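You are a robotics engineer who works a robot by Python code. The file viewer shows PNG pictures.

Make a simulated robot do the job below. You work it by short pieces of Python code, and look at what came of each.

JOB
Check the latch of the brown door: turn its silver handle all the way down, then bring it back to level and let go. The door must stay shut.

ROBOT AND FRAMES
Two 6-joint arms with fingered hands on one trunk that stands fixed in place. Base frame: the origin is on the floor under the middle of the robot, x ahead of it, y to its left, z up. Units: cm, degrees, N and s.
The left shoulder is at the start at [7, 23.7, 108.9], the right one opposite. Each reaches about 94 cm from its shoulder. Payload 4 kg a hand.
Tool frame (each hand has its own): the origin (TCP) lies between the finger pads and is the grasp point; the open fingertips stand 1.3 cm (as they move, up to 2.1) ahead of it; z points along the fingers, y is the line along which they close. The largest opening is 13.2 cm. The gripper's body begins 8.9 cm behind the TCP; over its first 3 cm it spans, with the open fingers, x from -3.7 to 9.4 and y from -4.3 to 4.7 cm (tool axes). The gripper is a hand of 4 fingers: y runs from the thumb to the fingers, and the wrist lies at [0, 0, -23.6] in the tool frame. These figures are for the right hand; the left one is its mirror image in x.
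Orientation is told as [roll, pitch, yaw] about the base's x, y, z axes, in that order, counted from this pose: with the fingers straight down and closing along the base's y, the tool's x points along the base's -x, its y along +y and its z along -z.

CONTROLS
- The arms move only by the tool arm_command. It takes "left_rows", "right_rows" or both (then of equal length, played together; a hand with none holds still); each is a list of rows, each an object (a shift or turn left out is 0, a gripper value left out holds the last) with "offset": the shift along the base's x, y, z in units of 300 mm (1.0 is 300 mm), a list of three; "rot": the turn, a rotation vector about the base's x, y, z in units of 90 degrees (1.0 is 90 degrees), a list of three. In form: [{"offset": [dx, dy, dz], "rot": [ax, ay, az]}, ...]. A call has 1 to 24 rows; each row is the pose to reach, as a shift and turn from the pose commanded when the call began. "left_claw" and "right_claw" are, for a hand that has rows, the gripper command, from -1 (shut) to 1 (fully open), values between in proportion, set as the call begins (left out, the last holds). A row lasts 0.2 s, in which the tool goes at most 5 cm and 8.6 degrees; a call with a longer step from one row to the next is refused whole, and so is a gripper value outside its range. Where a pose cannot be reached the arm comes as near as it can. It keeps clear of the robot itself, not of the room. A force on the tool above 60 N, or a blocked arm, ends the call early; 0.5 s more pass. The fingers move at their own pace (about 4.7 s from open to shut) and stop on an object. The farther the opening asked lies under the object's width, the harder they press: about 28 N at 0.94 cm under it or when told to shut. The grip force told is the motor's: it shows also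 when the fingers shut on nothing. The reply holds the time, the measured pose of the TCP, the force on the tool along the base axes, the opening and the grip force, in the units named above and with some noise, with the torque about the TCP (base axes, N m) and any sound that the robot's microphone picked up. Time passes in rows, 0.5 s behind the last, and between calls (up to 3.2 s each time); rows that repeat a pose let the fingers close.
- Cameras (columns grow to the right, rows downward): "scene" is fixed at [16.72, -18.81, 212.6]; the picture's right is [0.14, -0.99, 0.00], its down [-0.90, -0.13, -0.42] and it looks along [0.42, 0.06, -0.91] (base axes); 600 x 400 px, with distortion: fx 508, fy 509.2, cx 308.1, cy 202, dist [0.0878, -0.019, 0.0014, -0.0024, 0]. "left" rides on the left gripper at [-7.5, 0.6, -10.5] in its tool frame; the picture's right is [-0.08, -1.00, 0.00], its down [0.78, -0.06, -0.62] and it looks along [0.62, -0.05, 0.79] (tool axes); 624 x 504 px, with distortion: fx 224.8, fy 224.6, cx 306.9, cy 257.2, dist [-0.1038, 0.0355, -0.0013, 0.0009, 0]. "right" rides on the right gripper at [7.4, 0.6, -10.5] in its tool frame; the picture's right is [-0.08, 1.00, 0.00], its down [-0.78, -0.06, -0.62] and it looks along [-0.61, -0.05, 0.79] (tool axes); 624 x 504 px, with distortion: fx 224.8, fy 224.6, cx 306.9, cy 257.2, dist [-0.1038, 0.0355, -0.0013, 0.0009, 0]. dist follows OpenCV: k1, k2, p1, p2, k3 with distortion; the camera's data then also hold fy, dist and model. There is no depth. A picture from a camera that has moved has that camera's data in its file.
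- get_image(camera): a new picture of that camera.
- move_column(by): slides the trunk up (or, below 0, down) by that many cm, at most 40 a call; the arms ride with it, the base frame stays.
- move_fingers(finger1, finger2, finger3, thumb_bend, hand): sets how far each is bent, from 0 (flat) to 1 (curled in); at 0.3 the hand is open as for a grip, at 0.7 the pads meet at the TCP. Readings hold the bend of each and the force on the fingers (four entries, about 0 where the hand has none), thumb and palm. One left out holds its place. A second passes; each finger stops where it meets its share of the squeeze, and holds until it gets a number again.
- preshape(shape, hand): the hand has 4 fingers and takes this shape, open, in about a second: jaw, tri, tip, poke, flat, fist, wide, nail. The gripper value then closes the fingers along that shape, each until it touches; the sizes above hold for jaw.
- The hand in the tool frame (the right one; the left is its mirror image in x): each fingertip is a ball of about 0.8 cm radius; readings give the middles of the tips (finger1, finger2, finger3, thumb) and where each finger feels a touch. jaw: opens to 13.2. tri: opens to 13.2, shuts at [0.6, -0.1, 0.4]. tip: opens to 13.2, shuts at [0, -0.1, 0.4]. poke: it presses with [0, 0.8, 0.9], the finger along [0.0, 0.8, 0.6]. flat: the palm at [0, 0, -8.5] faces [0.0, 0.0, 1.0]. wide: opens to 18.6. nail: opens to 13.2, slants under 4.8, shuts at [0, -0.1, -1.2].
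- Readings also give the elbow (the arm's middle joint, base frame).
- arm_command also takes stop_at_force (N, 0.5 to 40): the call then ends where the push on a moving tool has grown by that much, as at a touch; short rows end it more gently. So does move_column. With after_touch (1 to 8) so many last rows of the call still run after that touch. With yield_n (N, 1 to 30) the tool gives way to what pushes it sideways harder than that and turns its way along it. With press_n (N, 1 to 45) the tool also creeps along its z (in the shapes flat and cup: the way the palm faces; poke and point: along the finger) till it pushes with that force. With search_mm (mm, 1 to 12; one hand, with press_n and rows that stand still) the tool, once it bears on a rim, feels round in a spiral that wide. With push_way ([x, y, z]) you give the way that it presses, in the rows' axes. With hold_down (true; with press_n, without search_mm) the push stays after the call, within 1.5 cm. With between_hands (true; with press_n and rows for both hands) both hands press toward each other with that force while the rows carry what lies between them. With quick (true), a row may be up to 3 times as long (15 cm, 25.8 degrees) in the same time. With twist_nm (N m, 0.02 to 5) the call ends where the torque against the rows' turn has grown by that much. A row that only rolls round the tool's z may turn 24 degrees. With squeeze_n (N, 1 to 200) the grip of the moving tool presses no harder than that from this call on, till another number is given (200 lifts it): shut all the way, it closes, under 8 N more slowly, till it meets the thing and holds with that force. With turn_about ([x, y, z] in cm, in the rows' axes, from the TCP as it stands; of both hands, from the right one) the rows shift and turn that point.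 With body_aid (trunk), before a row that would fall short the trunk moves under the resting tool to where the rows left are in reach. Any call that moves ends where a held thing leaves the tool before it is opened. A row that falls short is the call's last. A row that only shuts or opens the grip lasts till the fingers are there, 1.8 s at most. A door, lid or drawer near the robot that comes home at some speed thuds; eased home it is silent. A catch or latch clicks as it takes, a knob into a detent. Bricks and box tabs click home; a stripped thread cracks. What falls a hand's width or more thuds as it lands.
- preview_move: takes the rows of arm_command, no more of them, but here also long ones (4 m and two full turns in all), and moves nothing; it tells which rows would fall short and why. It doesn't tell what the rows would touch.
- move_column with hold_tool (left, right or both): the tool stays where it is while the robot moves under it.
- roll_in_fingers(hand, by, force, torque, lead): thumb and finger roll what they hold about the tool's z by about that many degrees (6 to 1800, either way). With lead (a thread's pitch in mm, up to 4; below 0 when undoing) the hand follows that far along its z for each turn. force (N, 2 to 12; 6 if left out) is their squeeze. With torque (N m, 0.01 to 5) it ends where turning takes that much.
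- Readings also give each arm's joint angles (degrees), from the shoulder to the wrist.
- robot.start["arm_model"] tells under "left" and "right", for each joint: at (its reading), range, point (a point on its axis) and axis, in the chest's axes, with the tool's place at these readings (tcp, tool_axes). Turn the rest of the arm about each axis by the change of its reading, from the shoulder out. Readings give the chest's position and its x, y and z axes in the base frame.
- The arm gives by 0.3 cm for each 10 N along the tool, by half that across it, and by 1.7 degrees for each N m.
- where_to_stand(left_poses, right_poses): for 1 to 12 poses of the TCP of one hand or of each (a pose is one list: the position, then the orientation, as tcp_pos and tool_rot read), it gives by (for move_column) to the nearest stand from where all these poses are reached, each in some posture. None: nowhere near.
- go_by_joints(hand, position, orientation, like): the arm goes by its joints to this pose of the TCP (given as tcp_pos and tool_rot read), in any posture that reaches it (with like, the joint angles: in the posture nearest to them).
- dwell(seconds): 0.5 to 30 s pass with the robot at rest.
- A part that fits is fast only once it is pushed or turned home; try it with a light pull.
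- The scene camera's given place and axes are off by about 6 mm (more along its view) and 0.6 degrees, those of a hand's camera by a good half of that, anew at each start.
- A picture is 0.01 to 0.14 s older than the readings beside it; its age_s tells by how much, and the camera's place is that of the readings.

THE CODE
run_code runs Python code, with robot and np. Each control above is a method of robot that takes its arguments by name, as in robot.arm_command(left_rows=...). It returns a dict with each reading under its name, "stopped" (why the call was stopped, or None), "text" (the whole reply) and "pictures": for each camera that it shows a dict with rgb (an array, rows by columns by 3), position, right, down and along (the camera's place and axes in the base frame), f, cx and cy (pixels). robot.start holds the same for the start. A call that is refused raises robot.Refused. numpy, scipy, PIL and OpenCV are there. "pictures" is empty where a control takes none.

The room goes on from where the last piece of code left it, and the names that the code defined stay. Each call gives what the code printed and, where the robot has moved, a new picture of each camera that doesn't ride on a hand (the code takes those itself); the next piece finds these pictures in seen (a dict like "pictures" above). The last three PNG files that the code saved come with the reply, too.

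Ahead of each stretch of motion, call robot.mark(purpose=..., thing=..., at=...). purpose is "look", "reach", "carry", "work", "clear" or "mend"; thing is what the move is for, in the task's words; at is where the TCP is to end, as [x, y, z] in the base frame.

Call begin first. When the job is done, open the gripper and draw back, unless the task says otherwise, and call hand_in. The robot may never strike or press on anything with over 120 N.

Request:
begin()

```text
The code runs in /workdir/runs/start0.
time: 0.0
left_tcp_pos: [43.46, 37.1, 104.08]
left_tool_rot: [0.0, -0.1, 0.0]
left_wrist_force: [-0.4, 0.2, 0.1]
left_ft_torque: [0.01, 0.0, 0.02]
left_grip_width: 13.18
left_finger_force: 0.1
left_shape: jaw
left_bend: [0.3, 0.3, 0.3, 0.3]
left_finger forces: [0.0, 0.0, 0.1, 0.1, 0.0, 0.1]
left_fingertips: [[-2.35, 7.4, 0.46], [0.01, 7.42, 0.47], [2.29, 7.38, 0.51], [0.01, -7.64, 0.42]]
left_joint angles: [-2.6, 146.7, 0.0, 114.5, -36.4, 67.1, -75.7]
left_elbow: [11.46, 43.5, 138.9]
right_tcp_pos: [22.56, -33.88, 117.44]
right_tool_rot: [0.0, 0.0, 0.0]
right_wrist_force: [0.3, -0.2, 0.4]
right_ft_torque: [0.01, -0.01, 0.02]
right_grip_width: 13.19
right_finger_force: 0.0
right_shape: jaw
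right_bend: [0.3, 0.3, 0.3, 0.3]
right_finger forces: [0.0, 0.0, 0.0, 0.1, 0.0, 0.1]
right_fingertips: [[2.3, 7.32, 0.48], [0.03, 7.41, 0.47], [-2.23, 7.46, 0.47], [0.06, -7.59, 0.41]]
right_joint angles: [39.7, 145.5, 0.0, 126.4, -26.1, 97.9, 109.8]
right_elbow: [-9.52, -43.85, 133.53]
trunk travel left (down, up): [-57.1, 36.9]
chest position: [0.02, -0.01, 108.82]
chest axes: [[1.0, 0.0002, -0.0002], [-0.0002, 1.0, 0.0], [0.0002, 0.0, 1.0]]
at 0 s; pictures: scene
```

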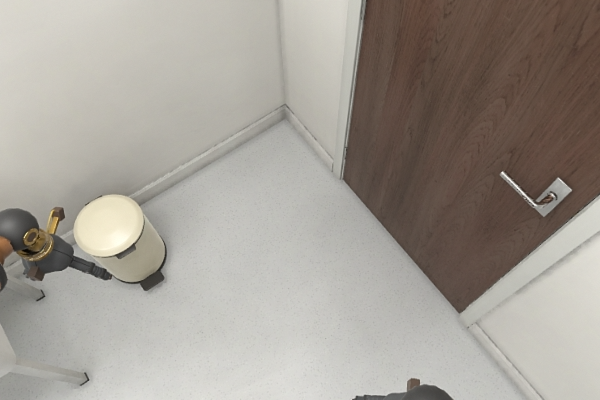

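```python
from PIL import Image
import cv2, json
print(robot.start.keys())
print(json.dumps(robot.start['arm_model'],default=str))
P={}
for c in ['scene','left','right']:
    r=robot.get_image(camera=c)
    p=r['pictures'][c]; P[c]=p
    print(c,{k:v for k,v in p.items() if k!='rgb'})
    Image.fromarray(p['rgb']).save(f'{c}0.png')
im=Image.fromarray(P['scene']['rgb']).crop((480,150,600,240)).resize((1200,900),Image.BICUBIC); im.save('crop.png')
```

```text
dict_keys(['stopped', 'text', 'time', 'left_tcp_pos', 'left_tool_rot', 'left_wrist_force', 'left_ft_torque', 'left_grip_width', 'left_finger_force', 'left_shape', 'left_bend', 'left_finger forces', 'left_fingertips', 'left_joint angles', 'left_elbow', 'right_tcp_pos', 'right_tool_rot', 'right_wrist_force', 'right_ft_torque', 'right_grip_width', 'right_finger_force', 'right_shape', 'right_bend', 'right_finger forces', 'right_fingertips', 'right_joint angles', 'right_elbow', 'trunk travel left (down, up)', 'chest position', 'chest axes', 'pictures', 'arm_model'])
{"left": {"at": [-2.58, 146.67, 0.0, 114.5, -36.41, 67.1, -75.74], "range": [[-66.0, 170.0], [-23.0, 147.0], [0.0, 0.0], [2.0, 144.0], [-164.0, 164.0], [-115.0, 115.0], [-172.0, 172.0]], "point": [[6.98, 16.37, 0.03], [6.98, 23.67, 0.03], [7.38, 29.58, 9.0], [11.45, 43.36, 29.8], [22.61, 42.43, 27.89], [43.37, 37.14, 18.9], [43.38, 37.13, 13.4]], "axis": [[0.0, -1.0, 0.0], [0.999, 0.0, -0.0449], [0.0, 0.0, 0.0], [-0.0246, 0.8356, -0.5488], [-0.8935, 0.2278, 0.387], [0.2463, 0.9692, -0.0019], [-0.0017, 0.0024, 1.0]], "slides": [false, false, false, false, false, false, false], "tcp": [43.41, 37.08, -4.74], "tool_axes": [[-1.0, 0.0, -0.0017], [0.0, 1.0, -0.0024], [0.0017, -0.0024, -1.0]]}, "right": {"at": [39.69, 145.51, 0.0, 126.38, -26.1, 97.91, 109.81], "range":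 [[-66.0, 170.0], [-23.0, 147.0], [0.0, 0.0], [2.0, 144.0], [-164.0, 164.0], [-115.0, 115.0], [-172.0, 172.0]], "point": [[6.98, -16.38, 0.03], [6.98, -23.67, 0.02], [1.32, -29.76, 6.84], [-9.48, -43.97, 24.75], [0.8, -41.72, 29.04], [22.45, -33.92, 32.25], [22.45, -33.92, 26.75]], "axis": [[0.0, -1.0, 0.0], [-0.7694, 0.0, -0.6387], [0.0, 0.0, 0.0], [-0.3617, 0.8242, 0.4357], [0.9317, 0.3359, 0.1381], [-0.3391, 0.9407, 0.0001], [0.0005, 0.0002, -1.0]], "slides": [false, false, false, false, false, false, false], "tcp": [22.46, -33.92, 8.62], "tool_axes": [[-1.0, -0.0002, -0.0005], [-0.0002, 1.0, 0.0002], [0.0005, 0.0002, -1.0]]}}
scene {'position': array([ 16.72, -18.81, 212.6 ]), 'right': array([ 0.1419, -0.9899,  0.    ]), 'down': array([-0.8967, -0.1286, -0.4236]), 'along': array([ 0.4193,  0.0601, -0.9059]), 'f': 508.0, 'cx': 308.1, 'cy': 202.0, 'fy': 509.2, 'dist': array([ 0.0878, -0.019 ,  0.0014, -0.0024,  0.    ]), 'model': 'radial', 'age_s': 0.041}
left {'position': array([ 50.9 ,  37.66, 114.46]), 'right': array([ 0.0777, -0.997 ,  0.0024]), 'down': array([-0.785 , -0.0596,  0.6167]), 'along': array([-0.6146, -0.0498, -0.7872]), 'f': 224.8, 'cx': 306.9, 'cy': 257.2, 'fy': 224.6, 'dist': array([-0.1038,  0.0355, -0.0013,  0.0009,  0.    ]), 'model': 'radial', 'age_s': 0.015}
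right {'position': array([ 15.16, -33.33, 127.87]), 'right': array([0.0788, 0.9969, 0.001 ]), 'down': array([ 0.7856, -0.0627,  0.6157]), 'along': array([ 0.6138, -0.0478, -0.788 ]), 'f': 224.8, 'cx': 306.9, 'cy': 257.2, 'fy': 224.6, 'dist': array([-0.1038,  0.0355, -0.0013,  0.0009,  0.    ]), 'model': 'radial', 'age_s': 0.017}
at 0 s; pictures: left0.png, right0.png, crop.png
```

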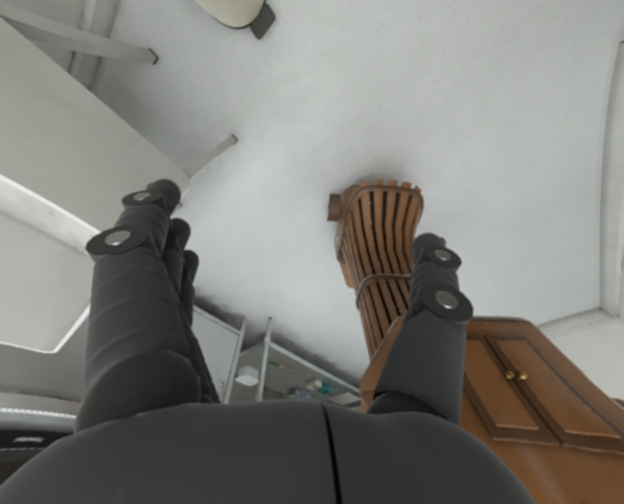

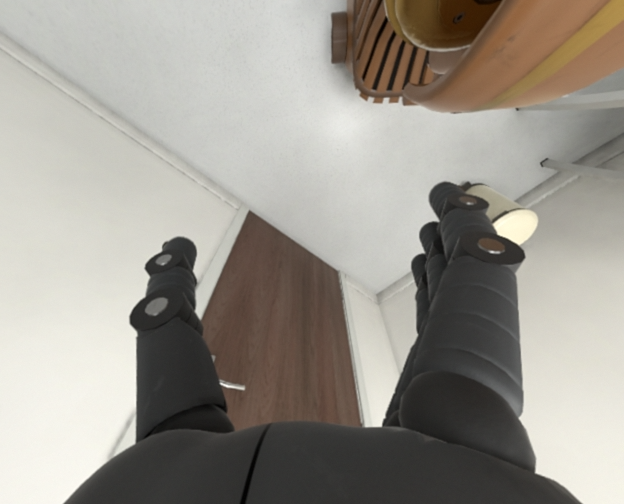

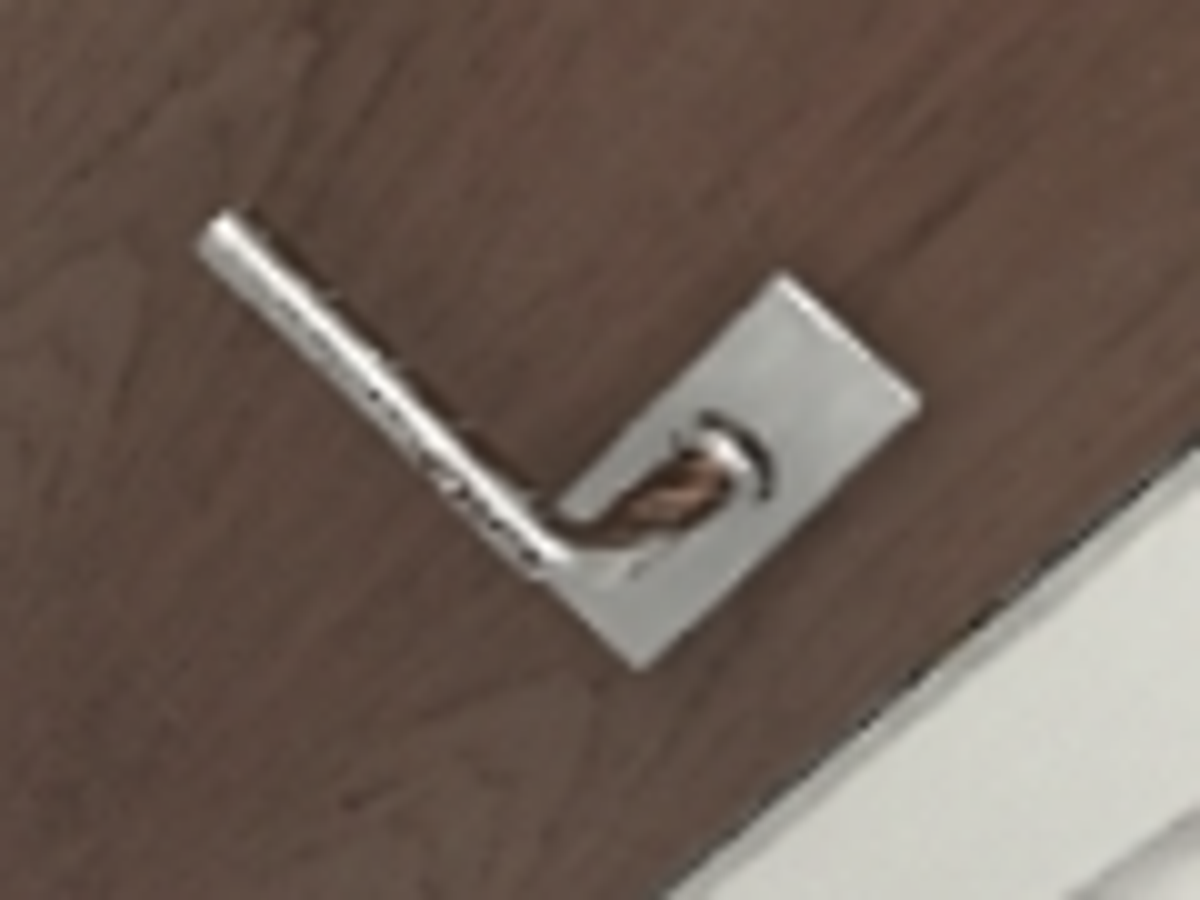

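```python
def ray(p,u,v):
    K=np.array([[p['f'],0,p['cx']],[0,p['fy'],p['cy']],[0,0,1]])
    q=cv2.undistortPointsIter(np.array([[[u,v]]],float),K,np.array(p['dist']),None,None,(3,100,1e-9))[0,0]
    d=q[0]*np.array(p['right'])+q[1]*np.array(p['down'])+np.array(p['along'])
    return np.array(p['position'],float),d/np.linalg.norm(d)
def proj(p,X):
    X=np.atleast_2d(np.array(X,float))-p['position']
    C=np.stack([X@p['right'],X@p['down'],X@p['along']],1)
    K=np.array([[p['f'],0,p['cx']],[0,p['fy'],p['cy']],[0,0,1]])
    return cv2.projectPoints(C,np.zeros(3),np.zeros(3),K,np.array(p['dist']))[0][:,0]
def onplane(p,u,v,n,c):
    o,d=ray(p,u,v); n=np.array(n,float); return o+d*(c-o@n)/(d@n)
def tri(rs):
    A=np.zeros((3,3));b=np.zeros(3)
    for o,d in rs:
        M=np.eye(3)-np.outer(d,d);A+=M;b+=M@o
    X=np.linalg.solve(A,b)
    return X,[np.linalg.norm(np.cross(X-o,d)) for o,d in rs]
def crop(p,box,s,name):
    im=Image.fromarray(p['rgb']).crop(box); im.resize((im.width*s,im.height*s),Image.BICUBIC).save(name)
np.set_printoptions(precision=2,suppress=True)
crop(P['right'],(190,330,280,420),10,'a.png')
crop(P['right'],(220,190,370,300),7,'b.png')
crop(P['scene'],(320,150,520,350),5,'c.png')
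for uv in [(343,179),(460,313)]: print(onplane(P['scene'],*uv,[0,0,1],0))
for uv in [(339,272),(249,210)]: print(onplane(P['right'],*uv,[0,0,1],0))
print(tri([ray(P['scene'],501,172.5),ray(P['right'],244.5,387.5)]))
```

```text
[129.29 -19.31   0.  ]
[ 73.87 -74.42   0.  ]
[131.02 -17.8    0.  ]
[ 74.49 -74.27   0.  ]
(array([ 82.76, -57.15, 101.57]), [np.float64(0.05956417602675381), np.float64(0.059564176026768924)])
at 0 s; pictures: a.png, b.png, c.png
```

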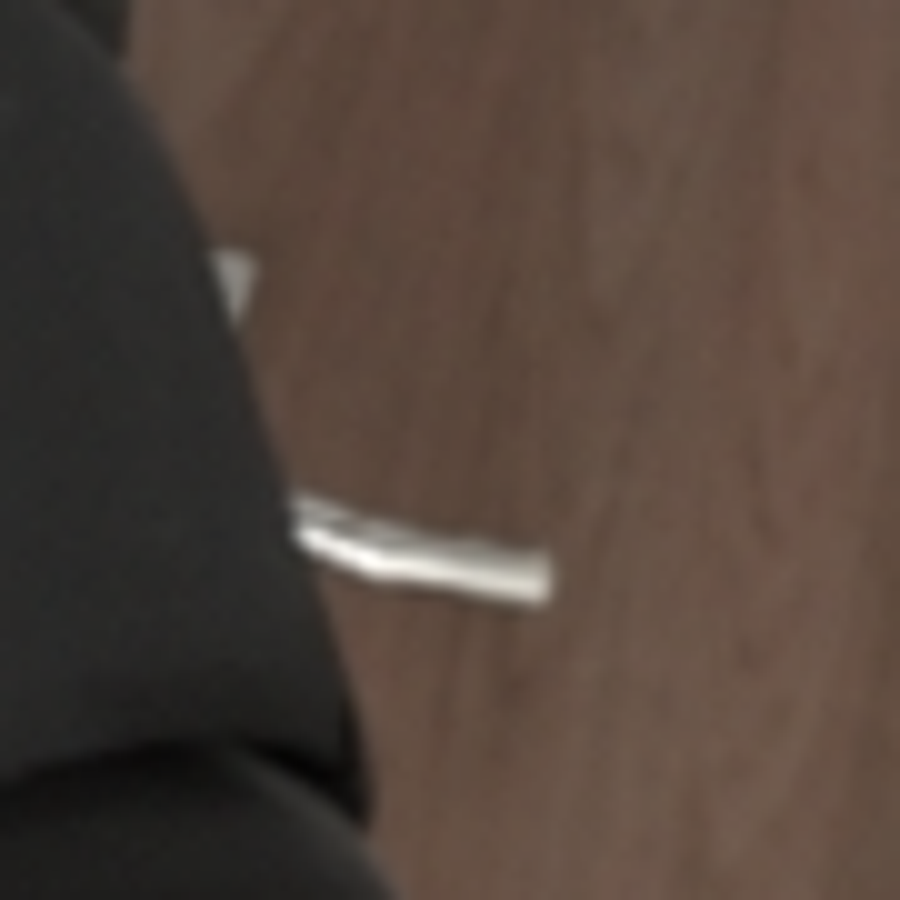

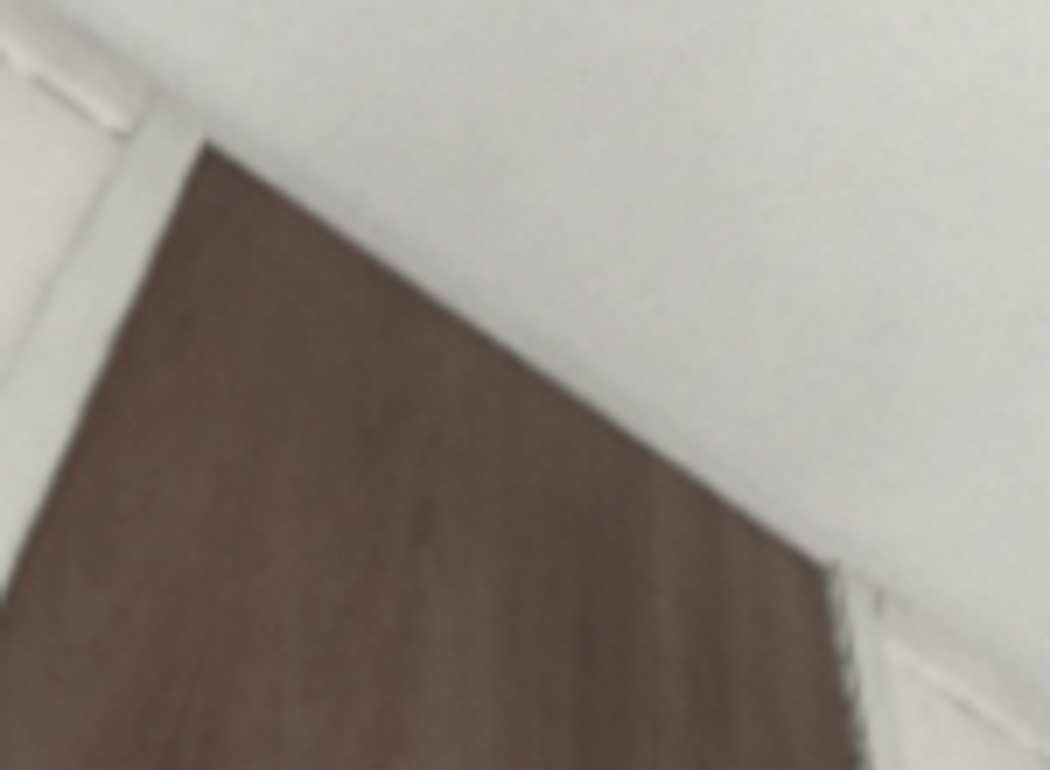

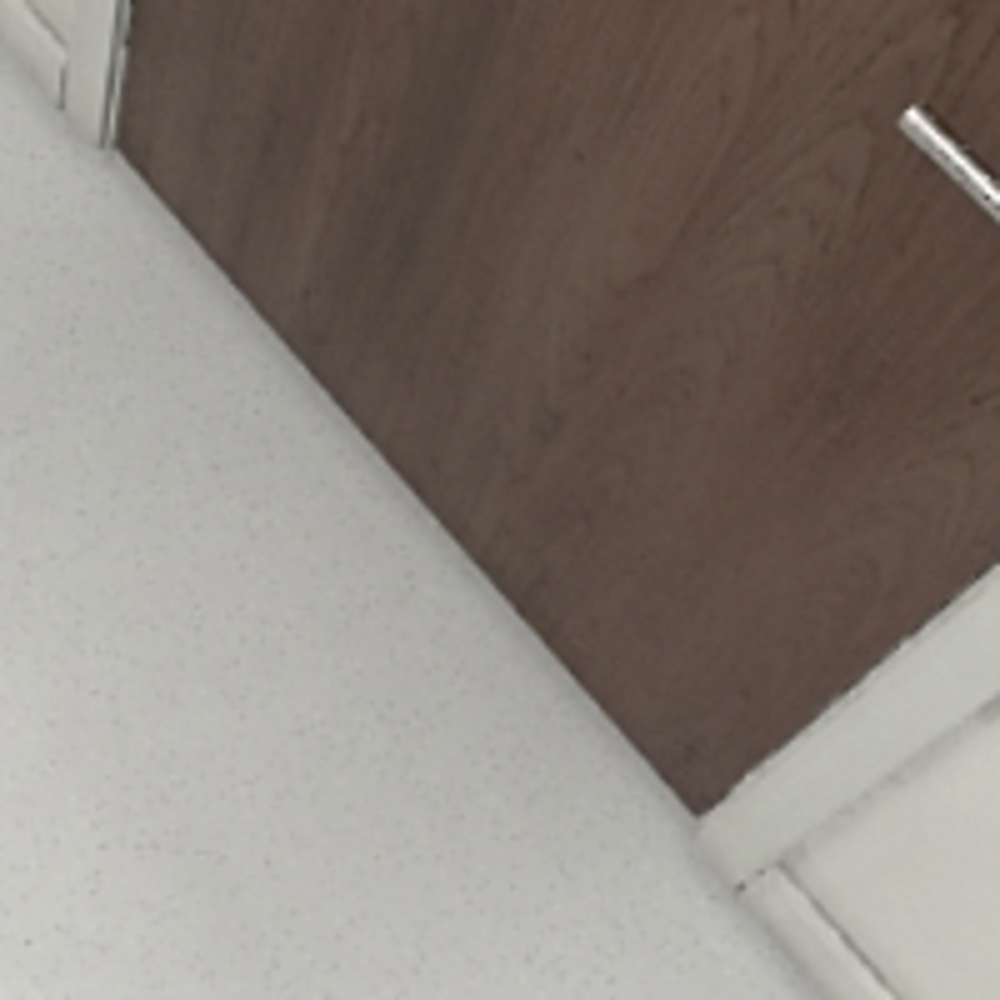

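```python
from scipy.spatial.transform import Rotation as Rot
S=P['scene']
a=np.radians(44.9); e=np.array([np.cos(a),np.sin(a),0]); n=np.array([np.sin(a),-np.cos(a),0]); Z=np.array([0,0,1.])
D=lambda X: np.array([X@e,X@n,X[2]])
sc=lambda x,y:(480+x/10-0.5,150+y/10-0.5)
tip,res=tri([ray(S,*sc(212,232)),ray(P['right'],190+55.1-.5,330+57.8-.5)]);print('tip',tip,D(tip),res)
pc,res=tri([ray(S,*sc(510,545)),ray(P['right'],190+25.8-.5,330+25.4-.5)]);print('plate corner',pc,D(pc),res)
for nm,xy in dict(tl=(783,272),tr=(924,403),br=(640,672),base=(722,468)).items():
    print(nm,D(onplane(S,*sc(*xy),n,104)))
for nm,xy in dict(tip=(212,232),mid=(380,392),elbow=(560,560),base=(722,468)).items():
    print(nm,D(onplane(S,*sc(*xy),Z,tip[2])))
R0=np.diag([-1.,1,-1])
def rpy2R(r): return Rot.from_euler('xyz',r,degrees=True).as_matrix()@R0
def R2rpy(R): return Rot.from_matrix(R@R0.T).as_euler('xyz',degrees=True)
W=lambda s,c,z: s*e+c*n+z*Z
piv=W(5.5,98.9,101.6)
for sg in (1,-1):
    y=sg*Z; Rg=np.stack([np.cross(y,n),y,n],1)
    print(sg,Rg,R2rpy(Rg), np.degrees(Rot.from_matrix(Rg@R0.T).magnitude()))
    poses=[]
    for ang in (0,25,50):
        Q=Rot.from_rotvec(-n*np.radians(ang)).as_matrix()
        X=piv+Q@(8*e); poses.append(list(X)+list(R2rpy(Q@Rg)))
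    print(np.array(poses))
    print(robot.where_to_stand(right_poses=poses)['text'])
```

```text
tip [ 82.72 -57.1  101.53] [ 18.29  98.84 101.53] [np.float64(0.04796656227368206), np.float64(0.04796656227367667)]
plate corner [ 79.8  -67.62  92.63] [  8.8  104.23  92.63] [np.float64(0.1153948360969547), np.float64(0.11539483609699244)]
tl [  8.69 104.   108.05]
tr [  4.59 104.   107.95]
br [  4.53 104.    92.79]
base [  6.61 104.   101.21]
tip [ 18.25  98.87 101.53]
mid [ 12.77  98.88 101.53]
elbow [  7.17  98.94 101.53]
base [  6.59 103.77 101.53]
1 [[ 0.71  0.    0.71]
 [ 0.71  0.   -0.71]
 [-0.    1.    0.  ]] [  90.     0.  -135.1] 148.66815163560983
[[  79.37  -60.53  101.6    90.      0.   -135.1 ]
 [  78.84  -61.05   98.22   90.    -25.   -135.1 ]
 [  77.35  -62.54   95.47   90.    -50.   -135.1 ]]
by: -10.0
-1 [[-0.71 -0.    0.71]
 [-0.71 -0.   -0.71]
 [ 0.   -1.    0.  ]] [-90.    0.   44.9] 98.38535029642014
[[ 79.37 -60.53 101.6  -90.     0.    44.9 ]
 [ 78.84 -61.05  98.22 -90.    25.    44.9 ]
 [ 77.35 -62.54  95.47 -90.    50.    44.9 ]]
by: -10.0
at 0 s; pictures: scene
```

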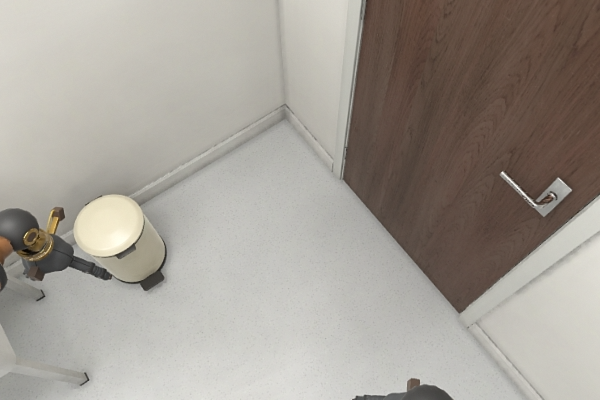

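```python
from scipy.optimize import least_squares
M=robot.start['arm_model']['right']
def fk(q,chest=np.array([0,0,108.82]),pts=False):
    R=np.eye(3);t=np.zeros(3);ps=[]
    for i in range(7):
        ax=np.array(M['axis'][i]);p=np.array(M['point'][i]); ps.append(R@p+t+chest)
        if np.linalg.norm(ax)<.5: continue
        Ri=Rot.from_rotvec(ax/np.linalg.norm(ax)*np.radians(q[i]-M['at'][i])).as_matrix()
        t=t+R@(p-Ri@p);R=R@Ri
    X=R@np.array(M['tcp'])+t+chest; Rt=R@np.array(M['tool_axes']).T
    return (X,Rt,np.array(ps)) if pts else (X,Rt)
idx=[0,1,3,4,5,6];rg=np.array(M['range'])[idx]
def ik(X,R,q0,ch=108.82):
    def f(x):
        q=np.zeros(7);q[idx]=x;Y,Q=fk(q,np.array([0,0,ch]))
        return np.r_[Y-X,30*Rot.from_matrix(Q@R.T).as_rotvec()]
    s=least_squares(f,np.clip(np.array(q0)[idx],rg[:,0]+.01,rg[:,1]-.01),bounds=(rg[:,0],rg[:,1]))
    q=np.zeros(7);q[idx]=s.x;return q,np.linalg.norm(s.fun)
piv=W(6.6,98.9,101.5)
rng=np.random.default_rng(0)
for ch in (108.82,98.82):
  for sg in (1,-1):
    y=sg*Z; Rg=np.stack([np.cross(y,n),y,n],1)
    for back,ang in ((15,0),(0,0),(0,45)):
        Q=Rot.from_rotvec(-n*np.radians(ang)).as_matrix()
        X=piv+Q@(7.5*e)-back*n; sols=[]
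        for k in range(25):
            q0=np.zeros(7);q0[idx]=rng.uniform(rg[:,0],rg[:,1])
            q,er=ik(X,Q@Rg,q0,ch)
            if er<.05 and not any(np.abs(q-s).max()<2 for s in sols): sols.append(q)
        print(ch,sg,back,ang)
        for s in sols: print('    ',s.round(0),fk(s,np.array([0,0,ch]),True)[2][3].round(0))
```

```text
108.82 1 15 0
     [  28.   18.    0.  106.  140.   63. -140.] [ 26. -35.  80.]
     [ 28.  18.   0. 106. -40. -63.  40.] [ 26. -35.  80.]
108.82 1 0 0
     [ 44.  24.   0.  73. -39. -46.  48.] [ 32. -38.  88.]
     [  44.   24.    0.   73.  141.   46. -132.] [ 32. -38.  88.]
108.82 1 0 45
     [ 38.  26.   0.  73. -41. -43.  10.] [ 29. -39.  85.]
     [  38.   26.    0.   73.  139.   43. -170.] [ 29. -39.  85.]
108.82 -1 15 0
     [  28.   18.    0.  106.  -40.  -63. -140.] [ 26. -35.  80.]
     [ 28.  18.   0. 106. 140.  63.  40.] [ 26. -35.  80.]
108.82 -1 0 0
     [  44.   24.    0.   73.  -39.  -46. -132.] [ 32. -38.  88.]
     [ 44.  24.   0.  73. 141.  46.  48.] [ 32. -38.  88.]
108.82 -1 0 45
     [ 38.  26.   0.  73. 139.  43.  10.] [ 29. -39.  85.]
     [  38.   26.    0.   73.  -41.  -43. -170.] [ 29. -39.  85.]
98.82 1 15 0
     [ 40.  18.   0. 107. -34. -71.  29.] [ 31. -35.  75.]
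     [  40.   18.    0.  107.  146.   71. -151.] [ 31. -35.  75.]
98.82 1 0 0
     [  54.   24.    0.   74.  148.   52. -144.] [ 35. -38.  82.]
     [ 54.  24.   0.  74. -32. -52.  36.] [ 35. -38.  82.]
98.82 1 0 45
     [ 46.  27.   0.  77. -31. -50.  -3.] [ 32. -40.  79.]
98.82 -1 15 0
     [  40.   18.    0.  107.  -34.  -71. -151.] [ 31. -35.  75.]
     [ 40.  18.   0. 107. 146.  71.  29.] [ 31. -35.  75.]
98.82 -1 0 0
     [ 54.  24.   0.  74. 148.  52.  36.] [ 35. -38.  82.]
     [  54.   24.    0.   74.  -32.  -52. -144.] [ 35. -38.  82.]
98.82 -1 0 45
     [ 46.  27.   0.  77. 149.  50.  -3.] [ 32. -40.  79.]
at 0 s; pictures: none, as the robot has not moved
```

```python
X0=np.array(robot.start['right_tcp_pos']);Rs=rpy2R(robot.start['right_tool_rot']);q0=np.array(robot.start['right_joint angles'])
def row(dX,Q): return {'offset':[float(v) for v in np.array(dX)/30],'rot':[float(v) for v in Rot.from_matrix(Q).as_rotvec(degrees=True)/90]}
for sg in (-1,1):
    y=sg*Z; Rg=np.stack([np.cross(y,n),y,n],1)
    X1=piv+7.5*e-14*n
    rv=Rot.from_matrix(Rg@Rs.T).as_rotvec();q=q0.copy();rows=[]
    N=20
    for k in range(1,N+1):
        t=k/N;Q=Rot.from_rotvec(rv*t).as_matrix();X=X0+(X1-X0)*t
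        q,er=ik(X,Q@Rs,q);print(sg,k,q.round(0),round(er,2),fk(q,pts=True)[2][3].round(0))
        rows.append(row(X-X0,Q))
    print(robot.preview_move(right_rows=rows)['text'])
for q1 in ([28,18,0,106,-40,-63,40],[28,18,0,106,140,63,40]):
    for t in np.linspace(0,1,11):
        X,R,ps=fk(q0+(np.array(q1)-q0)*t,pts=True);print(X.round(0),D(X).round(0),R[:,2],ps[3].round(0))
```

```text
-1 1 [ 37. 147.   0. 127. -30.  93. 107.] 0.37 [ -8. -43. 135.]
-1 2 [ 34. 147.   0. 128. -35.  90. 106.] 0.97 [ -7. -43. 136.]
-1 3 [ 31. 147.   0. 129. -40.  86. 105.] 1.52 [ -6. -43. 136.]
-1 4 [ 29. 147.   0. 130. -46.  81. 105.] 2.02 [ -5. -43. 137.]
-1 5 [ 26. 147.   0. 130. -51.  77. 106.] 2.46 [ -3. -43. 137.]
-1 6 [ 23. 147.   0. 131. -58.  74. 107.] 2.85 [ -2. -43. 138.]
-1 7 [ 20. 147.   0. 132. -64.  70. 109.] 3.18 [ -0. -43. 138.]
-1 8 [ 17. 147.   0. 133. -72.  67. 112.] 3.46 [  1. -43. 139.]
-1 9 [ 13. 147.   0. 133. -80.  64. 115.] 3.68 [  3. -43. 139.]
-1 10 [  9. 147.   0. 134. -88.  62. 120.] 3.85 [  6. -43. 139.]
-1 11 [  4. 147.   0. 133. -97.  61. 124.] 3.98 [  8. -43. 139.]
-1 12 [  -0.  147.    0.  133. -106.   61.  129.] 4.08 [ 10. -43. 139.]
-1 13 [  -5.  147.    0.  132. -115.   62.  133.] 4.16 [ 13. -43. 138.]
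-1 14 [ -10.  147.    0.  130. -124.   63.  137.] 4.22 [ 15. -43. 138.]
-1 15 [ -16.  147.    0.  128. -132.   65.  141.] 4.28 [ 18. -43. 137.]
-1 16 [ -21.  147.    0.  126. -139.   67.  143.] 4.35 [ 21. -43. 136.]
-1 17 [ -26.  147.    0.  123. -146.   69.  146.] 4.45 [ 23. -43. 135.]
-1 18 [ -31.  147.    0.  119. -153.   70.  148.] 4.59 [ 25. -43. 133.]
-1 19 [ -36.  147.    0.  115. -159.   72.  149.] 4.77 [ 27. -43. 131.]
-1 20 [ -41.  147.    0.  110. -164.   73.  150.] 5.03 [ 29. -43. 130.]
right hand would fall short: row 1, 2, 3, 4, 5, 6, 7, 8, 9, 10, 11, 12, 13, 14, 15, 16, 17, 18, 19, 20 (row 1: joint 2 at its end (1 is at the shoulder); short by 0.9 cm and 2.0 degrees; another posture of the arm reaches the last pose; with body_aid the robot looks for a place from which the rows are in reach)
right fingertips at the last pose, as now bent (base frame): [[68.6, -52.2, 94.1], [70.2, -50.6, 94.1], [71.8, -49.0, 94.1], [70.1, -50.5, 109.0]]
1 1 [ 41. 139.   0. 127. -31.  95. 119.] 0.0 [ -8. -47. 131.]
1 2 [ 42. 131.   0. 127. -37.  93. 128.] 0.0 [ -7. -51. 129.]
1 3 [ 44. 123.   0. 128. -44.  92. 138.] 0.0 [ -4. -54. 125.]
1 4 [ 48. 111.   0. 130. -54.  96. 149.] 0.0 [ -1. -57. 120.]
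1 5 [ 57.  90.   0. 131. -66. 109. 163.] 0.32 [  9. -60. 111.]
1 6 [ 54.  90.   0. 132. -72. 105. 167.] 1.42 [  9. -60. 111.]
1 7 [ 50.  90.   0. 132. -79. 100. 171.] 2.37 [  9. -60. 111.]
1 8 [ 44.  94.   0. 131. -84.  92. 172.] 3.45 [  8. -59. 113.]
1 9 [ 43.  88.   0. 129. -92.  93. 172.] 5.1 [ 10. -59. 110.]
1 10 [  50.   63.    0.  129. -115.  113.  172.] 6.56 [ 21. -56. 101.]
1 11 [  47.   53.    0.  131. -133.  115.  172.] 7.21 [ 25. -52.  96.]
1 12 [  42.   44.    0.  135. -153.  115.  172.] 7.25 [ 27. -48.  92.]
1 13 [  40.   38.    0.  135. -164.  113.  172.] 7.15 [ 28. -46.  89.]
1 14 [  40.   39.    0.  129. -164.  107.  172.] 8.14 [ 27. -46.  90.]
1 15 [  40.   39.    0.  123. -164.  100.  172.] 10.12 [ 27. -46.  90.]
1 16 [  41.   40.    0.  117. -164.   92.  172.] 12.57 [ 27. -47.  90.]
1 17 [  41.   39.    0.  111. -164.   84.  172.] 15.2 [ 27. -46.  90.]
1 18 [  41.   39.    0.  103. -164.   75.  172.] 17.84 [ 28. -46.  90.]
1 19 [  41.   38.    0.   95. -164.   63.  172.] 20.4 [ 28. -46.  90.]
1 20 [  42.   36.    0.   85. -164.   47.  172.] 22.77 [ 29. -45.  89.]
right hand would fall short: row 5, 6, 7, 8, 9, 10, 11, 12, 13, 14, 15, 16, 17, 18, 19, 20 (row 5: the arm can't take that pose from this posture; short by 0.8 cm and 2.0 degrees; another posture of the arm reaches the last pose; with body_aid the robot looks for a place from which the rows are in reach)
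right fingertips at the last pose, as now bent (base frame): [[71.8, -49.0, 108.9], [70.2, -50.6, 108.9], [68.6, -52.2, 108.9], [70.1, -50.5, 94.0]]
[ 22. -34. 117.] [ -8.  40. 117.] [ 0.  0. -1.] [ -9. -44. 134.]
[ 31. -31. 118.] [ -0.  44. 118.] [ 0.25  0.28 -0.93] [ -6. -50. 130.]
[ 38. -28. 121.] [  7.  47. 121.] [ 0.44  0.55 -0.71] [ -1. -55. 125.]
[ 44. -27. 125.] [ 12.  50. 125.] [ 0.56  0.74 -0.38] [  3. -58. 119.]
[ 49. -28. 130.] [ 15.  54. 130.] [0.62 0.78 0.01] [  8. -59. 113.]
[ 54. -31. 134.] [ 16.  60. 134.] [0.66 0.66 0.36] [ 12. -59. 106.]
[ 58. -37. 135.] [ 15.  67. 135.] [0.69 0.4  0.61] [ 17. -57. 100.]
[ 62. -44. 132.] [ 13.  75. 132.] [0.72 0.06 0.7 ] [ 20. -53.  93.]
[ 66. -49. 125.] [ 12.  81. 125.] [ 0.74 -0.29  0.61] [ 23. -48.  88.]
[ 68. -51. 114.] [ 12.  85. 114.] [ 0.75 -0.56  0.36] [ 25. -42.  83.]
[ 69. -50. 102.] [ 14.  84. 102.] [ 0.71 -0.71  0.  ] [ 26. -35.  80.]
[ 22. -34. 117.] [ -8.  40. 117.] [ 0.  0. -1.] [ -9. -44. 134.]
[ 23. -27. 119.] [ -3.  35. 119.] [-0.08  0.45 -0.89] [ -6. -50. 130.]
[ 22. -23. 124.] [ -1.  31. 124.] [-0.25  0.78 -0.57] [ -1. -55. 125.]
[ 21. -23. 131.] [ -1.  31. 131.] [-0.43  0.9  -0.13] [  3. -58. 119.]
[ 21. -28. 138.] [ -5.  35. 138.] [-0.55  0.77  0.33] [  8. -59. 113.]
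[ 25. -37. 142.] [ -9.  43. 142.] [-0.57  0.43  0.7 ] [ 12. -59. 106.]
[ 31. -47. 142.] [-11.  55. 142.] [-0.46 -0.01  0.89] [ 17. -57. 100.]
[ 40. -56. 136.] [-11.  68. 136.] [-0.22 -0.45  0.87] [ 20. -53.  93.]
[ 50. -60. 126.] [ -7.  78. 126.] [ 0.1  -0.75  0.66] [ 23. -48.  88.]
[ 61. -58. 113.] [  2.  84. 113.] [ 0.43 -0.84  0.34] [ 25. -42.  83.]
[ 69. -50. 102.] [ 14.  84. 102.] [ 0.71 -0.71  0.  ] [ 26. -35.  80.]
at 0 s; pictures: scene
```

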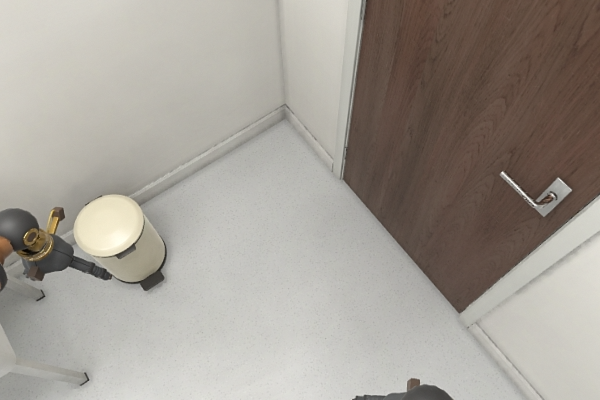

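```python
Rg=np.stack([np.cross(Z,n),Z,n],1)
X1=piv+7.5*e-14*n
def show(r):
    print('stopped:',r['stopped'])
    print('\n'.join(l for l in r['text'].split('\n') if not l.startswith('left_')))
    print('door frame pos',D(np.array(r['right_tcp_pos'])),'F',D(np.array(r['right_wrist_force'])),'T',D(np.array(r['right_ft_torque'])))
robot.mark(purpose='reach',thing='silver handle of the brown door',at=[float(v) for v in piv+7.5*e])
try:
    r=robot.go_by_joints(hand='right',position=[float(v) for v in X1],orientation=[float(v) for v in R2rpy(Rg)],like=[28,18,0,106,-40,-63,40])
    show(r)
    P1=robot.get_image(camera='right')['pictures']['right']
    crop(P1,(0,0,624,504),2,'r1.png')
except robot.Refused as ex: print('refused',ex)
```

```text
refused it found no way there; nothing moved
at 0 s; pictures: scene
```

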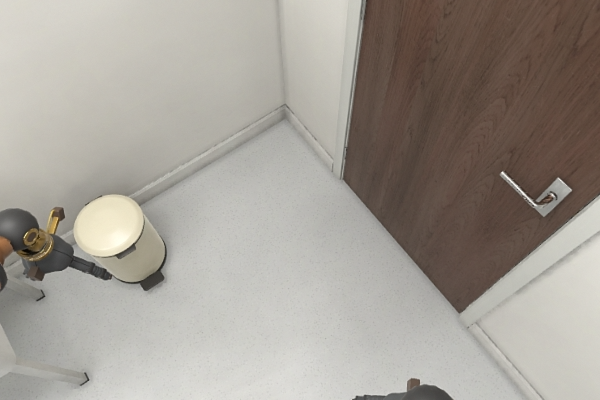

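```python
for back,ang in ((14,0),(7,0),(0,0),(0,25),(0,45),(0,60)):
    Q=Rot.from_rotvec(-n*np.radians(ang)).as_matrix()
    X=piv+Q@(7.5*e)-back*n
    print(back,ang,robot.where_to_stand(right_poses=[[float(v) for v in list(X)+list(R2rpy(Q@Rg))]])['text'])
q1,_=ik(X1,Rg,[28,18,0,106,-40,-63,40])
def path(N=24,bump=np.zeros(3)):
    out=[];q=q0.copy()
    for t in np.linspace(0,1,121):
        X=X0+(X1-X0)*t+bump*4*t*(1-t); w=q0[4:]+(q1[4:]-q0[4:])*t
        f=lambda x: fk(np.r_[x[0],x[1],0,x[2],w])[0]-X
        s=least_squares(f,q[[0,1,3]]);q=np.r_[s.x[0],s.x[1],0,s.x[2],w]
        out.append((X,fk(q)[1],q,np.linalg.norm(s.fun)))
    return out
for bump in (np.zeros(3),np.array([0,0,8.])):
    o=path(bump=bump);rows=[];pr=o[0]
    for X,R,q,er in o[5::5]:
        print(X.round(0),q.round(0),round(er,1),R[:,2],round(np.degrees(Rot.from_matrix(R@pr[1].T).magnitude()),1));pr=(X,R)
        rows.append(row(X-X0,R@Rs.T))
    print(robot.preview_move(right_rows=rows)['text'])
```

```text
14 0 by: 0.0
7 0 by: 0.0
0 0 by: 0.0
0 25 by: -10.0
0 45 by: -10.0
0 60 by: -10.0
[ 25. -35. 117.] [ 24. 173.   0. 127. -27.  91. 107.] 0.2 [-0.19 -0.36 -0.91] 27.5
[ 27. -35. 116.] [ 20. 183.   0. 128. -27.  85. 104.] 0.8 [-0.19 -0.5  -0.85] 8.6
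[ 28. -36. 115.] [ 17. 193.   0. 129. -28.  78. 101.] 1.2 [-0.17 -0.62 -0.77] 8.5
[ 30. -37. 115.] [ 14. 201.   0. 131. -28.  71.  98.] 1.6 [-0.14 -0.72 -0.68] 8.2
[ 32. -37. 114.] [ 12. 208.   0. 132. -29.  64.  95.] 2.0 [-0.09 -0.8  -0.6 ] 8.0
[ 34. -38. 113.] [ 10. 215.   0. 134. -29.  58.  92.] 2.5 [-0.04 -0.85 -0.52] 7.9
[ 36. -39. 113.] [  8. 221.   0. 135. -30.  51.  90.] 3.0 [ 0.02 -0.9  -0.44] 7.8
[ 38. -39. 112.] [  6. 227.   0. 137. -30.  44.  87.] 3.7 [ 0.09 -0.92 -0.37] 7.9
[ 40. -40. 111.] [  4. 233.   0. 138. -31.  38.  84.] 4.5 [ 0.16 -0.94 -0.31] 8.0
[ 42. -41. 111.] [  3. 238.   0. 140. -32.  31.  81.] 5.5 [ 0.23 -0.94 -0.25] 8.1
[ 44. -41. 110.] [  2. 244.   0. 141. -32.  24.  78.] 6.6 [ 0.3  -0.93 -0.19] 8.3
[ 46. -42. 109.] [  1. 251.   0. 143. -33.  18.  75.] 7.9 [ 0.37 -0.92 -0.14] 8.5
[ 48. -43. 109.] [ -0. 257.   0. 144. -33.  11.  72.] 9.2 [ 0.44 -0.89 -0.09] 8.8
[ 50. -43. 108.] [ -1. 265.   0. 146. -34.   4.  69.] 10.7 [ 0.51 -0.86 -0.04] 9.3
[ 52. -44. 107.] [ -2. 273.   0. 147. -34.  -2.  67.] 12.3 [ 0.57 -0.82  0.  ] 9.9
[ 54. -45. 107.] [ -2. 282.   0. 148. -35.  -9.  64.] 14.0 [ 0.63 -0.77  0.05] 10.9
[ 56. -45. 106.] [ -3. 294.   0. 149. -35. -16.  61.] 15.7 [ 0.69 -0.71  0.1 ] 12.7
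[ 58. -46. 105.] [ -4. 310.   0. 148. -36. -22.  58.] 17.2 [ 0.76 -0.63  0.18] 17.2
[ 60. -47. 105.] [ -4. 432.   0. 118. -36. -29.  55.] 4.2 [ 0.97 -0.03  0.22] 126.0
[ 62. -47. 104.] [ -5. 429.   0. 119. -37. -36.  52.] 1.3 [ 0.96 -0.13  0.25] 6.3
[ 64. -48. 103.] [-17. 455.   0. 118. -38. -42.  49.] 0.0 [ 0.99 -0.09  0.13] 29.5
[ 66. -49. 103.] [-27. 470.   0. 114. -38. -49.  46.] 0.0 [ 0.99 -0.09  0.1 ] 19.7
[ 68. -50. 102.] [-35. 480.   0. 110. -39. -56.  43.] 0.0 [ 0.99 -0.1   0.12] 14.0
[ 70. -50. 102.] [-42. 487.   0. 104. -39. -63.  41.] 0.0 [ 0.98 -0.1   0.16] 12.1
right hand would fall short: row 1, 2, 3, 4, 5, 6, 7, 8, 9, 10, 11, 12, 13, 14, 15, 16, 17, 18, 19, 20, 21, 22, 23, 24 (row 1: joint 2 at its end (1 is at the shoulder); short by 2.1 cm and 25.0 degrees; another posture of the arm reaches the last pose; with body_aid the robot looks for a place from which the rows are in reach)
right fingertips at the last pose, as now bent (base frame): [[71.8, -45.4, 95.8], [71.6, -44.1, 97.7], [71.4, -42.9, 99.6], [68.9, -56.5, 105.6]]
[ 25. -35. 118.] [ 28. 172.   0. 126. -27.  91. 107.] 0.2 [-0.12 -0.34 -0.93] 24.9
[ 27. -35. 119.] [ 26. 181.   0. 127. -27.  85. 104.] 0.8 [-0.06 -0.46 -0.88] 8.3
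[ 28. -36. 119.] [ 25. 189.   0. 127. -28.  78. 101.] 1.4 [-0.01 -0.58 -0.82] 8.1
[ 30. -37. 119.] [ 24. 197.   0. 129. -28.  71.  98.] 1.9 [ 0.03 -0.68 -0.74] 8.0
[ 32. -37. 119.] [ 23. 204.   0. 130. -29.  64.  95.] 2.4 [ 0.07 -0.76 -0.65] 7.9
[ 34. -38. 119.] [ 21. 211.   0. 132. -29.  58.  92.] 3.0 [ 0.12 -0.82 -0.56] 7.9
[ 36. -39. 119.] [ 20. 218.   0. 133. -30.  51.  90.] 3.6 [ 0.16 -0.87 -0.46] 8.0
[ 38. -39. 119.] [ 18. 224.   0. 135. -30.  44.  87.] 4.3 [ 0.21 -0.9  -0.38] 8.1
[ 40. -40. 119.] [ 17. 230.   0. 137. -31.  38.  84.] 5.2 [ 0.25 -0.92 -0.29] 8.2
[ 42. -41. 119.] [ 15. 237.   0. 139. -32.  31.  81.] 6.1 [ 0.3  -0.93 -0.21] 8.4
[ 44. -41. 118.] [ 14. 243.   0. 140. -32.  24.  78.] 7.2 [ 0.35 -0.92 -0.14] 8.7
[ 46. -42. 117.] [ 12. 250.   0. 142. -33.  18.  75.] 8.4 [ 0.41 -0.91 -0.07] 9.0
[ 48. -43. 117.] [ 11. 257.   0. 144. -33.  11.  72.] 9.7 [ 0.46 -0.89 -0.01] 9.3
[ 50. -43. 116.] [  9. 265.   0. 145. -34.   4.  69.] 11.1 [ 0.51 -0.86  0.05] 9.8
[ 52. -44. 115.] [  8. 273.   0. 147. -34.  -2.  67.] 12.6 [ 0.57 -0.82  0.1 ] 10.4
[ 54. -45. 114.] [  6. 282.   0. 148. -35.  -9.  64.] 14.1 [ 0.62 -0.77  0.14] 11.4
[ 56. -45. 113.] [  5. 294.   0. 149. -35. -16.  61.] 15.7 [ 0.68 -0.71  0.19] 13.1
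[ 58. -46. 111.] [  3. 309.   0. 148. -36. -22.  58.] 17.2 [ 0.73 -0.63  0.26] 17.4
[ 60. -47. 110.] [  1. 432.   0. 118. -36. -29.  55.] 4.4 [ 0.95 -0.02  0.32] 126.4
[ 62. -47. 109.] [ -0. 429.   0. 120. -37. -36.  52.] 1.5 [ 0.94 -0.13  0.32] 6.1
[ 64. -48. 107.] [-13. 453.   0. 119. -38. -42.  49.] 0.0 [ 0.97 -0.1   0.2 ] 28.0
[ 66. -49. 105.] [-24. 470.   0. 115. -38. -49.  46.] 0.0 [ 0.99 -0.09  0.14] 20.9
[ 68. -50. 103.] [-33. 480.   0. 110. -39. -56.  43.] 0.0 [ 0.99 -0.1   0.14] 14.6
[ 70. -50. 102.] [-42. 487.   0. 104. -39. -63.  41.] 0.0 [ 0.98 -0.1   0.16] 12.4
right hand would fall short: row 1, 2, 3, 4, 5, 6, 7, 8, 9, 10, 11, 12, 13, 14, 15, 16, 17, 18, 19, 20, 21, 22, 23, 24 (row 1: joint 2 at its end (1 is at the shoulder); short by 2.1 cm and 23.0 degrees; another posture of the arm reaches the last pose; with body_aid the robot looks for a place from which the rows are in reach)
right fingertips at the last pose, as now bent (base frame): [[71.8, -45.4, 95.8], [71.6, -44.1, 97.7], [71.4, -42.9, 99.6], [68.9, -56.5, 105.6]]
at 0 s; pictures: scene
```

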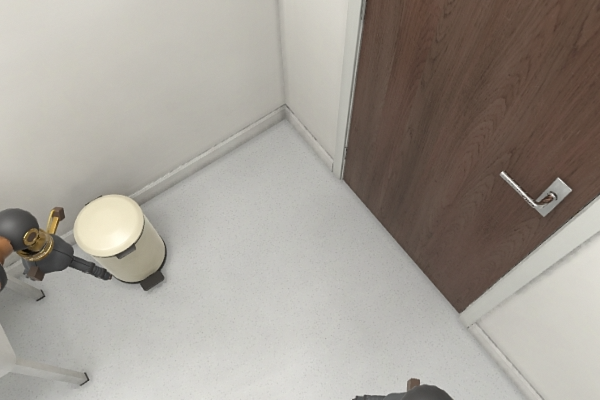

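```python
def qpath(c,t,qa,qb):
    c=c.reshape(-1,6); q=qa+(qb-qa)*t; q=q.copy()
    q[idx]+=sum(c[k]*np.sin((k+1)*np.pi*t) for k in range(len(c))); return q
def optpath(qa,qb,wp=2.0,wr=1.0,wq=0.6,K=20):
    ts=np.linspace(0,1,K+1)
    def f(c):
        qs=np.array([qpath(c,t,qa,qb) for t in ts]); F=[fk(q) for q in qs]
        Xs=np.array([x for x,_ in F]); Rr=Rot.from_matrix(np.array([r for _,r in F]))
        dr=(Rr[1:]*Rr[:-1].inv()).as_rotvec(degrees=True)
        lim=np.maximum(0,qs[:,idx]-(rg[:,1]-np.array([5,1.5,6,10,10,10])))+np.maximum(0,rg[:,0]+8-qs[:,idx])
        return np.r_[wp*np.diff(Xs,axis=0).ravel(),wr*dr.ravel(),wq*np.diff(qs,axis=0).ravel(),5*lim.ravel()]
    s=least_squares(f,np.zeros(18),max_nfev=40); return s.x,s.cost
cands={}
Rm=np.stack([np.cross(-Z,n),-Z,n],1)
q1m,_=ik(X1,Rm,[28,18,0,106,140,63,40])
for nm,qb in (('top',q1),('under',q1m)):
    c,cost=optpath(q0,qb);print(nm,cost);rows=[];pr=(X0,Rs)
    for t in np.linspace(0,1,25)[1:]:
        q=qpath(c,t,q0,qb);X,R,ps=fk(q,pts=True)
        print(X.round(0),q.round(0),R[:,2],round(np.linalg.norm(X-pr[0]),1),round(np.degrees(Rot.from_matrix(R@pr[1].T).magnitude()),1),ps[3].round(0));pr=(X,R)
        rows.append(row(X-X0,R@Rs.T))
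    cands[nm]=(c,rows)
    print(robot.preview_move(right_rows=rows)['text'])
```

```text
top 1724.5142188803165
[ 26. -34. 117.] [ 36. 142.   0. 124. -28.  93. 110.] [ 0.07  0.07 -1.  ] 3.8 5.5 [ -7. -46. 133.]
[ 30. -34. 117.] [ 33. 138.   0. 121. -30.  88. 111.] [ 0.13  0.14 -0.98] 4.0 5.6 [ -5. -48. 133.]
[ 34. -35. 117.] [ 29. 134.   0. 119. -32.  83. 111.] [ 0.2   0.21 -0.96] 4.0 5.8 [ -2. -49. 132.]
[ 38. -35. 116.] [ 26. 131.   0. 116. -33.  77. 111.] [ 0.27  0.28 -0.92] 4.0 6.0 [ -0. -51. 131.]
[ 42. -35. 116.] [ 22. 127.   0. 114. -35.  71. 111.] [ 0.34  0.35 -0.88] 4.0 6.3 [  2. -52. 130.]
[ 46. -36. 115.] [ 19. 124.   0. 111. -36.  65. 110.] [ 0.41  0.41 -0.82] 3.9 6.5 [  4. -53. 129.]
[ 50. -37. 114.] [ 15. 121.   0. 109. -36.  58. 108.] [ 0.48  0.45 -0.75] 3.8 6.6 [  5. -55. 127.]
[ 53. -37. 114.] [ 12. 117.   0. 108. -36.  52. 106.] [ 0.56  0.49 -0.67] 3.6 6.8 [  7. -56. 125.]
[ 56. -38. 113.] [  9. 113.   0. 106. -36.  44. 104.] [ 0.63  0.52 -0.58] 3.4 7.0 [  8. -57. 123.]
[ 59. -39. 112.] [  7. 109.   0. 105. -35.  37. 100.] [ 0.7   0.53 -0.47] 3.1 7.3 [  9. -58. 121.]
[ 61. -40. 111.] [  4. 104.   0. 105. -34.  30.  96.] [ 0.76  0.53 -0.36] 2.7 7.5 [  9. -58. 118.]
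[ 63. -42. 109.] [  3.  99.   0. 105. -32.  23.  92.] [ 0.82  0.51 -0.25] 2.4 7.7 [ 10. -59. 114.]
[ 65. -43. 108.] [  2.  93.   0. 105. -31.  16.  87.] [ 0.87  0.46 -0.14] 2.2 7.9 [ 10. -59. 111.]
[ 66. -44. 107.] [  1.  86.   0. 106. -29.   9.  82.] [ 0.92  0.4  -0.03] 2.0 8.1 [ 10. -59. 107.]
[ 66. -45. 106.] [  1.  79.   0. 107. -28.   2.  77.] [0.95 0.31 0.06] 1.8 8.2 [ 10. -59. 102.]
[ 67. -46. 105.] [  2.  72.   0. 108. -27.  -5.  72.] [0.97 0.2  0.14] 1.6 8.2 [ 10. -58.  98.]
[ 67. -47. 104.] [  3.  65.   0. 109. -26. -12.  67.] [0.98 0.08 0.2 ] 1.4 8.2 [ 11. -56.  94.]
[ 68. -48. 103.] [  6.  57.   0. 109. -26. -19.  62.] [ 0.97 -0.05  0.23] 1.3 8.1 [ 12. -54.  90.]
[ 68. -49. 103.] [  8.  50.   0. 109. -27. -26.  58.] [ 0.95 -0.18  0.25] 1.2 8.0 [ 13. -51.  87.]
[ 68. -50. 102.] [ 12.  43.   0. 109. -28. -33.  54.] [ 0.92 -0.31  0.24] 1.1 8.0 [ 15. -48.  84.]
[ 69. -51. 102.] [ 16.  37.   0. 108. -30. -40.  50.] [ 0.88 -0.44  0.21] 0.9 7.9 [ 18. -45.  82.]
[ 69. -51. 102.] [ 20.  31.   0. 107. -33. -48.  47.] [ 0.82 -0.55  0.15] 0.6 7.8 [ 20. -42.  81.]
[ 70. -51. 102.] [ 24.  25.   0. 106. -36. -55.  44.] [ 0.77 -0.64  0.09] 0.4 7.6 [ 23. -39.  80.]
[ 70. -50. 102.] [ 29.  19.   0. 104. -39. -63.  41.] [ 0.71 -0.71 -0.  ] 0.9 7.4 [ 26. -35.  81.]
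every row is in reach
right fingertips at the last pose, as now bent (base frame): [[71.8, -49.0, 108.9], [70.2, -50.6, 108.9], [68.6, -52.2, 108.9], [70.1, -50.5, 94.0]]
under 2823.400830881338
[ 25. -33. 118.] [ 34. 139.   0. 121. -22.  97. 111.] [-0.03  0.19 -0.98] 3.1 11.3 [ -6. -47. 133.]
[ 28. -32. 118.] [ 29. 133.   0. 116. -18.  96. 112.] [-0.07  0.38 -0.92] 3.0 11.6 [ -2. -50. 132.]
[ 31. -31. 118.] [ 24. 127.   0. 112. -14.  94. 114.] [-0.1   0.56 -0.83] 2.9 11.7 [  1. -52. 130.]
[ 34. -31. 118.] [ 19. 121.   0. 108.  -9.  93. 115.] [-0.12  0.71 -0.7 ] 2.7 11.8 [  4. -54. 127.]
[ 36. -31. 118.] [ 15. 115.   0. 104.  -5.  91. 115.] [-0.13  0.83 -0.54] 2.5 11.7 [  6. -56. 124.]
[ 39. -32. 118.] [ 11. 110.   0. 102.  -0.  89. 116.] [-0.12  0.92 -0.36] 2.3 11.7 [  8. -57. 121.]
[ 41. -32. 117.] [  7. 104.   0. 101.   5.  86. 115.] [-0.09  0.98 -0.18] 2.2 11.7 [  9. -58. 118.]
[ 43. -33. 117.] [  4.  99.   0. 100.  10.  83. 115.] [-0.05  1.    0.02] 2.0 11.8 [ 10. -59. 115.]
[ 44. -33. 117.] [  1.  93.   0. 100.  16.  79. 114.] [0.01 0.98 0.21] 1.9 12.0 [ 10. -59. 111.]
[ 46. -34. 117.] [ -1.  88.   0. 102.  22.  75. 112.] [0.08 0.91 0.4 ] 1.9 12.2 [ 10. -59. 107.]
[ 48. -35. 116.] [ -2.  82.   0. 103.  29.  70. 109.] [0.16 0.81 0.57] 2.0 12.5 [ 10. -59. 104.]
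[ 49. -37. 116.] [ -3.  76.   0. 106.  36.  65. 106.] [0.25 0.66 0.7 ] 2.2 12.6 [ 10. -58. 100.]
[ 51. -39. 115.] [ -4.  70.   0. 108.  44.  60. 101.] [0.33 0.5  0.8 ] 2.3 12.5 [  9. -57.  96.]
[ 52. -40. 115.] [ -4.  64.   0. 110.  52.  56.  97.] [0.41 0.32 0.86] 2.4 12.1 [  9. -56.  93.]
[ 53. -42. 113.] [ -3.  57.   0. 112.  60.  52.  92.] [0.48 0.14 0.87] 2.4 11.6 [  9. -54.  89.]
[ 54. -44. 112.] [ -2.  51.   0. 114.  69.  48.  86.] [ 0.53 -0.03  0.85] 2.4 10.9 [  9. -52.  86.]
[ 56. -45. 111.] [ -0.  46.   0. 115.  78.  46.  81.] [ 0.57 -0.18  0.8 ] 2.3 10.2 [ 10. -49.  84.]
[ 57. -46. 110.] [  2.  40.   0. 116.  87.  45.  75.] [ 0.59 -0.31  0.74] 2.2 9.7 [ 11. -47.  82.]
[ 58. -48. 108.] [  5.  35.   0. 116.  96.  45.  69.] [ 0.61 -0.43  0.66] 2.3 9.4 [ 13. -44.  80.]
[ 60. -49. 107.] [  9.  31.   0. 114. 105.  46.  63.] [ 0.62 -0.54  0.57] 2.5 9.4 [ 15. -42.  79.]
[ 62. -50. 106.] [ 14.  27.   0. 113. 114.  49.  57.] [ 0.63 -0.63  0.45] 2.7 9.4 [ 17. -40.  79.]
[ 64. -51. 104.] [ 18.  24.   0. 110. 123.  53.  52.] [ 0.65 -0.69  0.32] 2.9 9.6 [ 20. -38.  79.]
[ 67. -51. 103.] [ 24.  21.   0. 107. 132.  58.  46.] [ 0.67 -0.72  0.16] 3.1 9.7 [ 23. -37.  79.]
[ 70. -50. 102.] [ 29.  19.   0. 104. 141.  63.  41.] [ 0.71 -0.71  0.  ] 3.3 9.9 [ 26. -35.  81.]
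right hand would fall short: row 16, 17, 18, 19, 20, 21, 22, 23, 24 (row 16: joint 2 at its end (1 is at the shoulder); short by 1.3 cm and 192.0 degrees; another posture of the arm reaches the last pose; with body_aid the robot looks for a place from which the rows are in reach)
right fingertips at the last pose, as now bent (base frame): [[68.6, -52.2, 94.1], [70.2, -50.6, 94.1], [71.8, -49.0, 94.1], [70.1, -50.5, 109.0]]
at 0 s; pictures: scene
```

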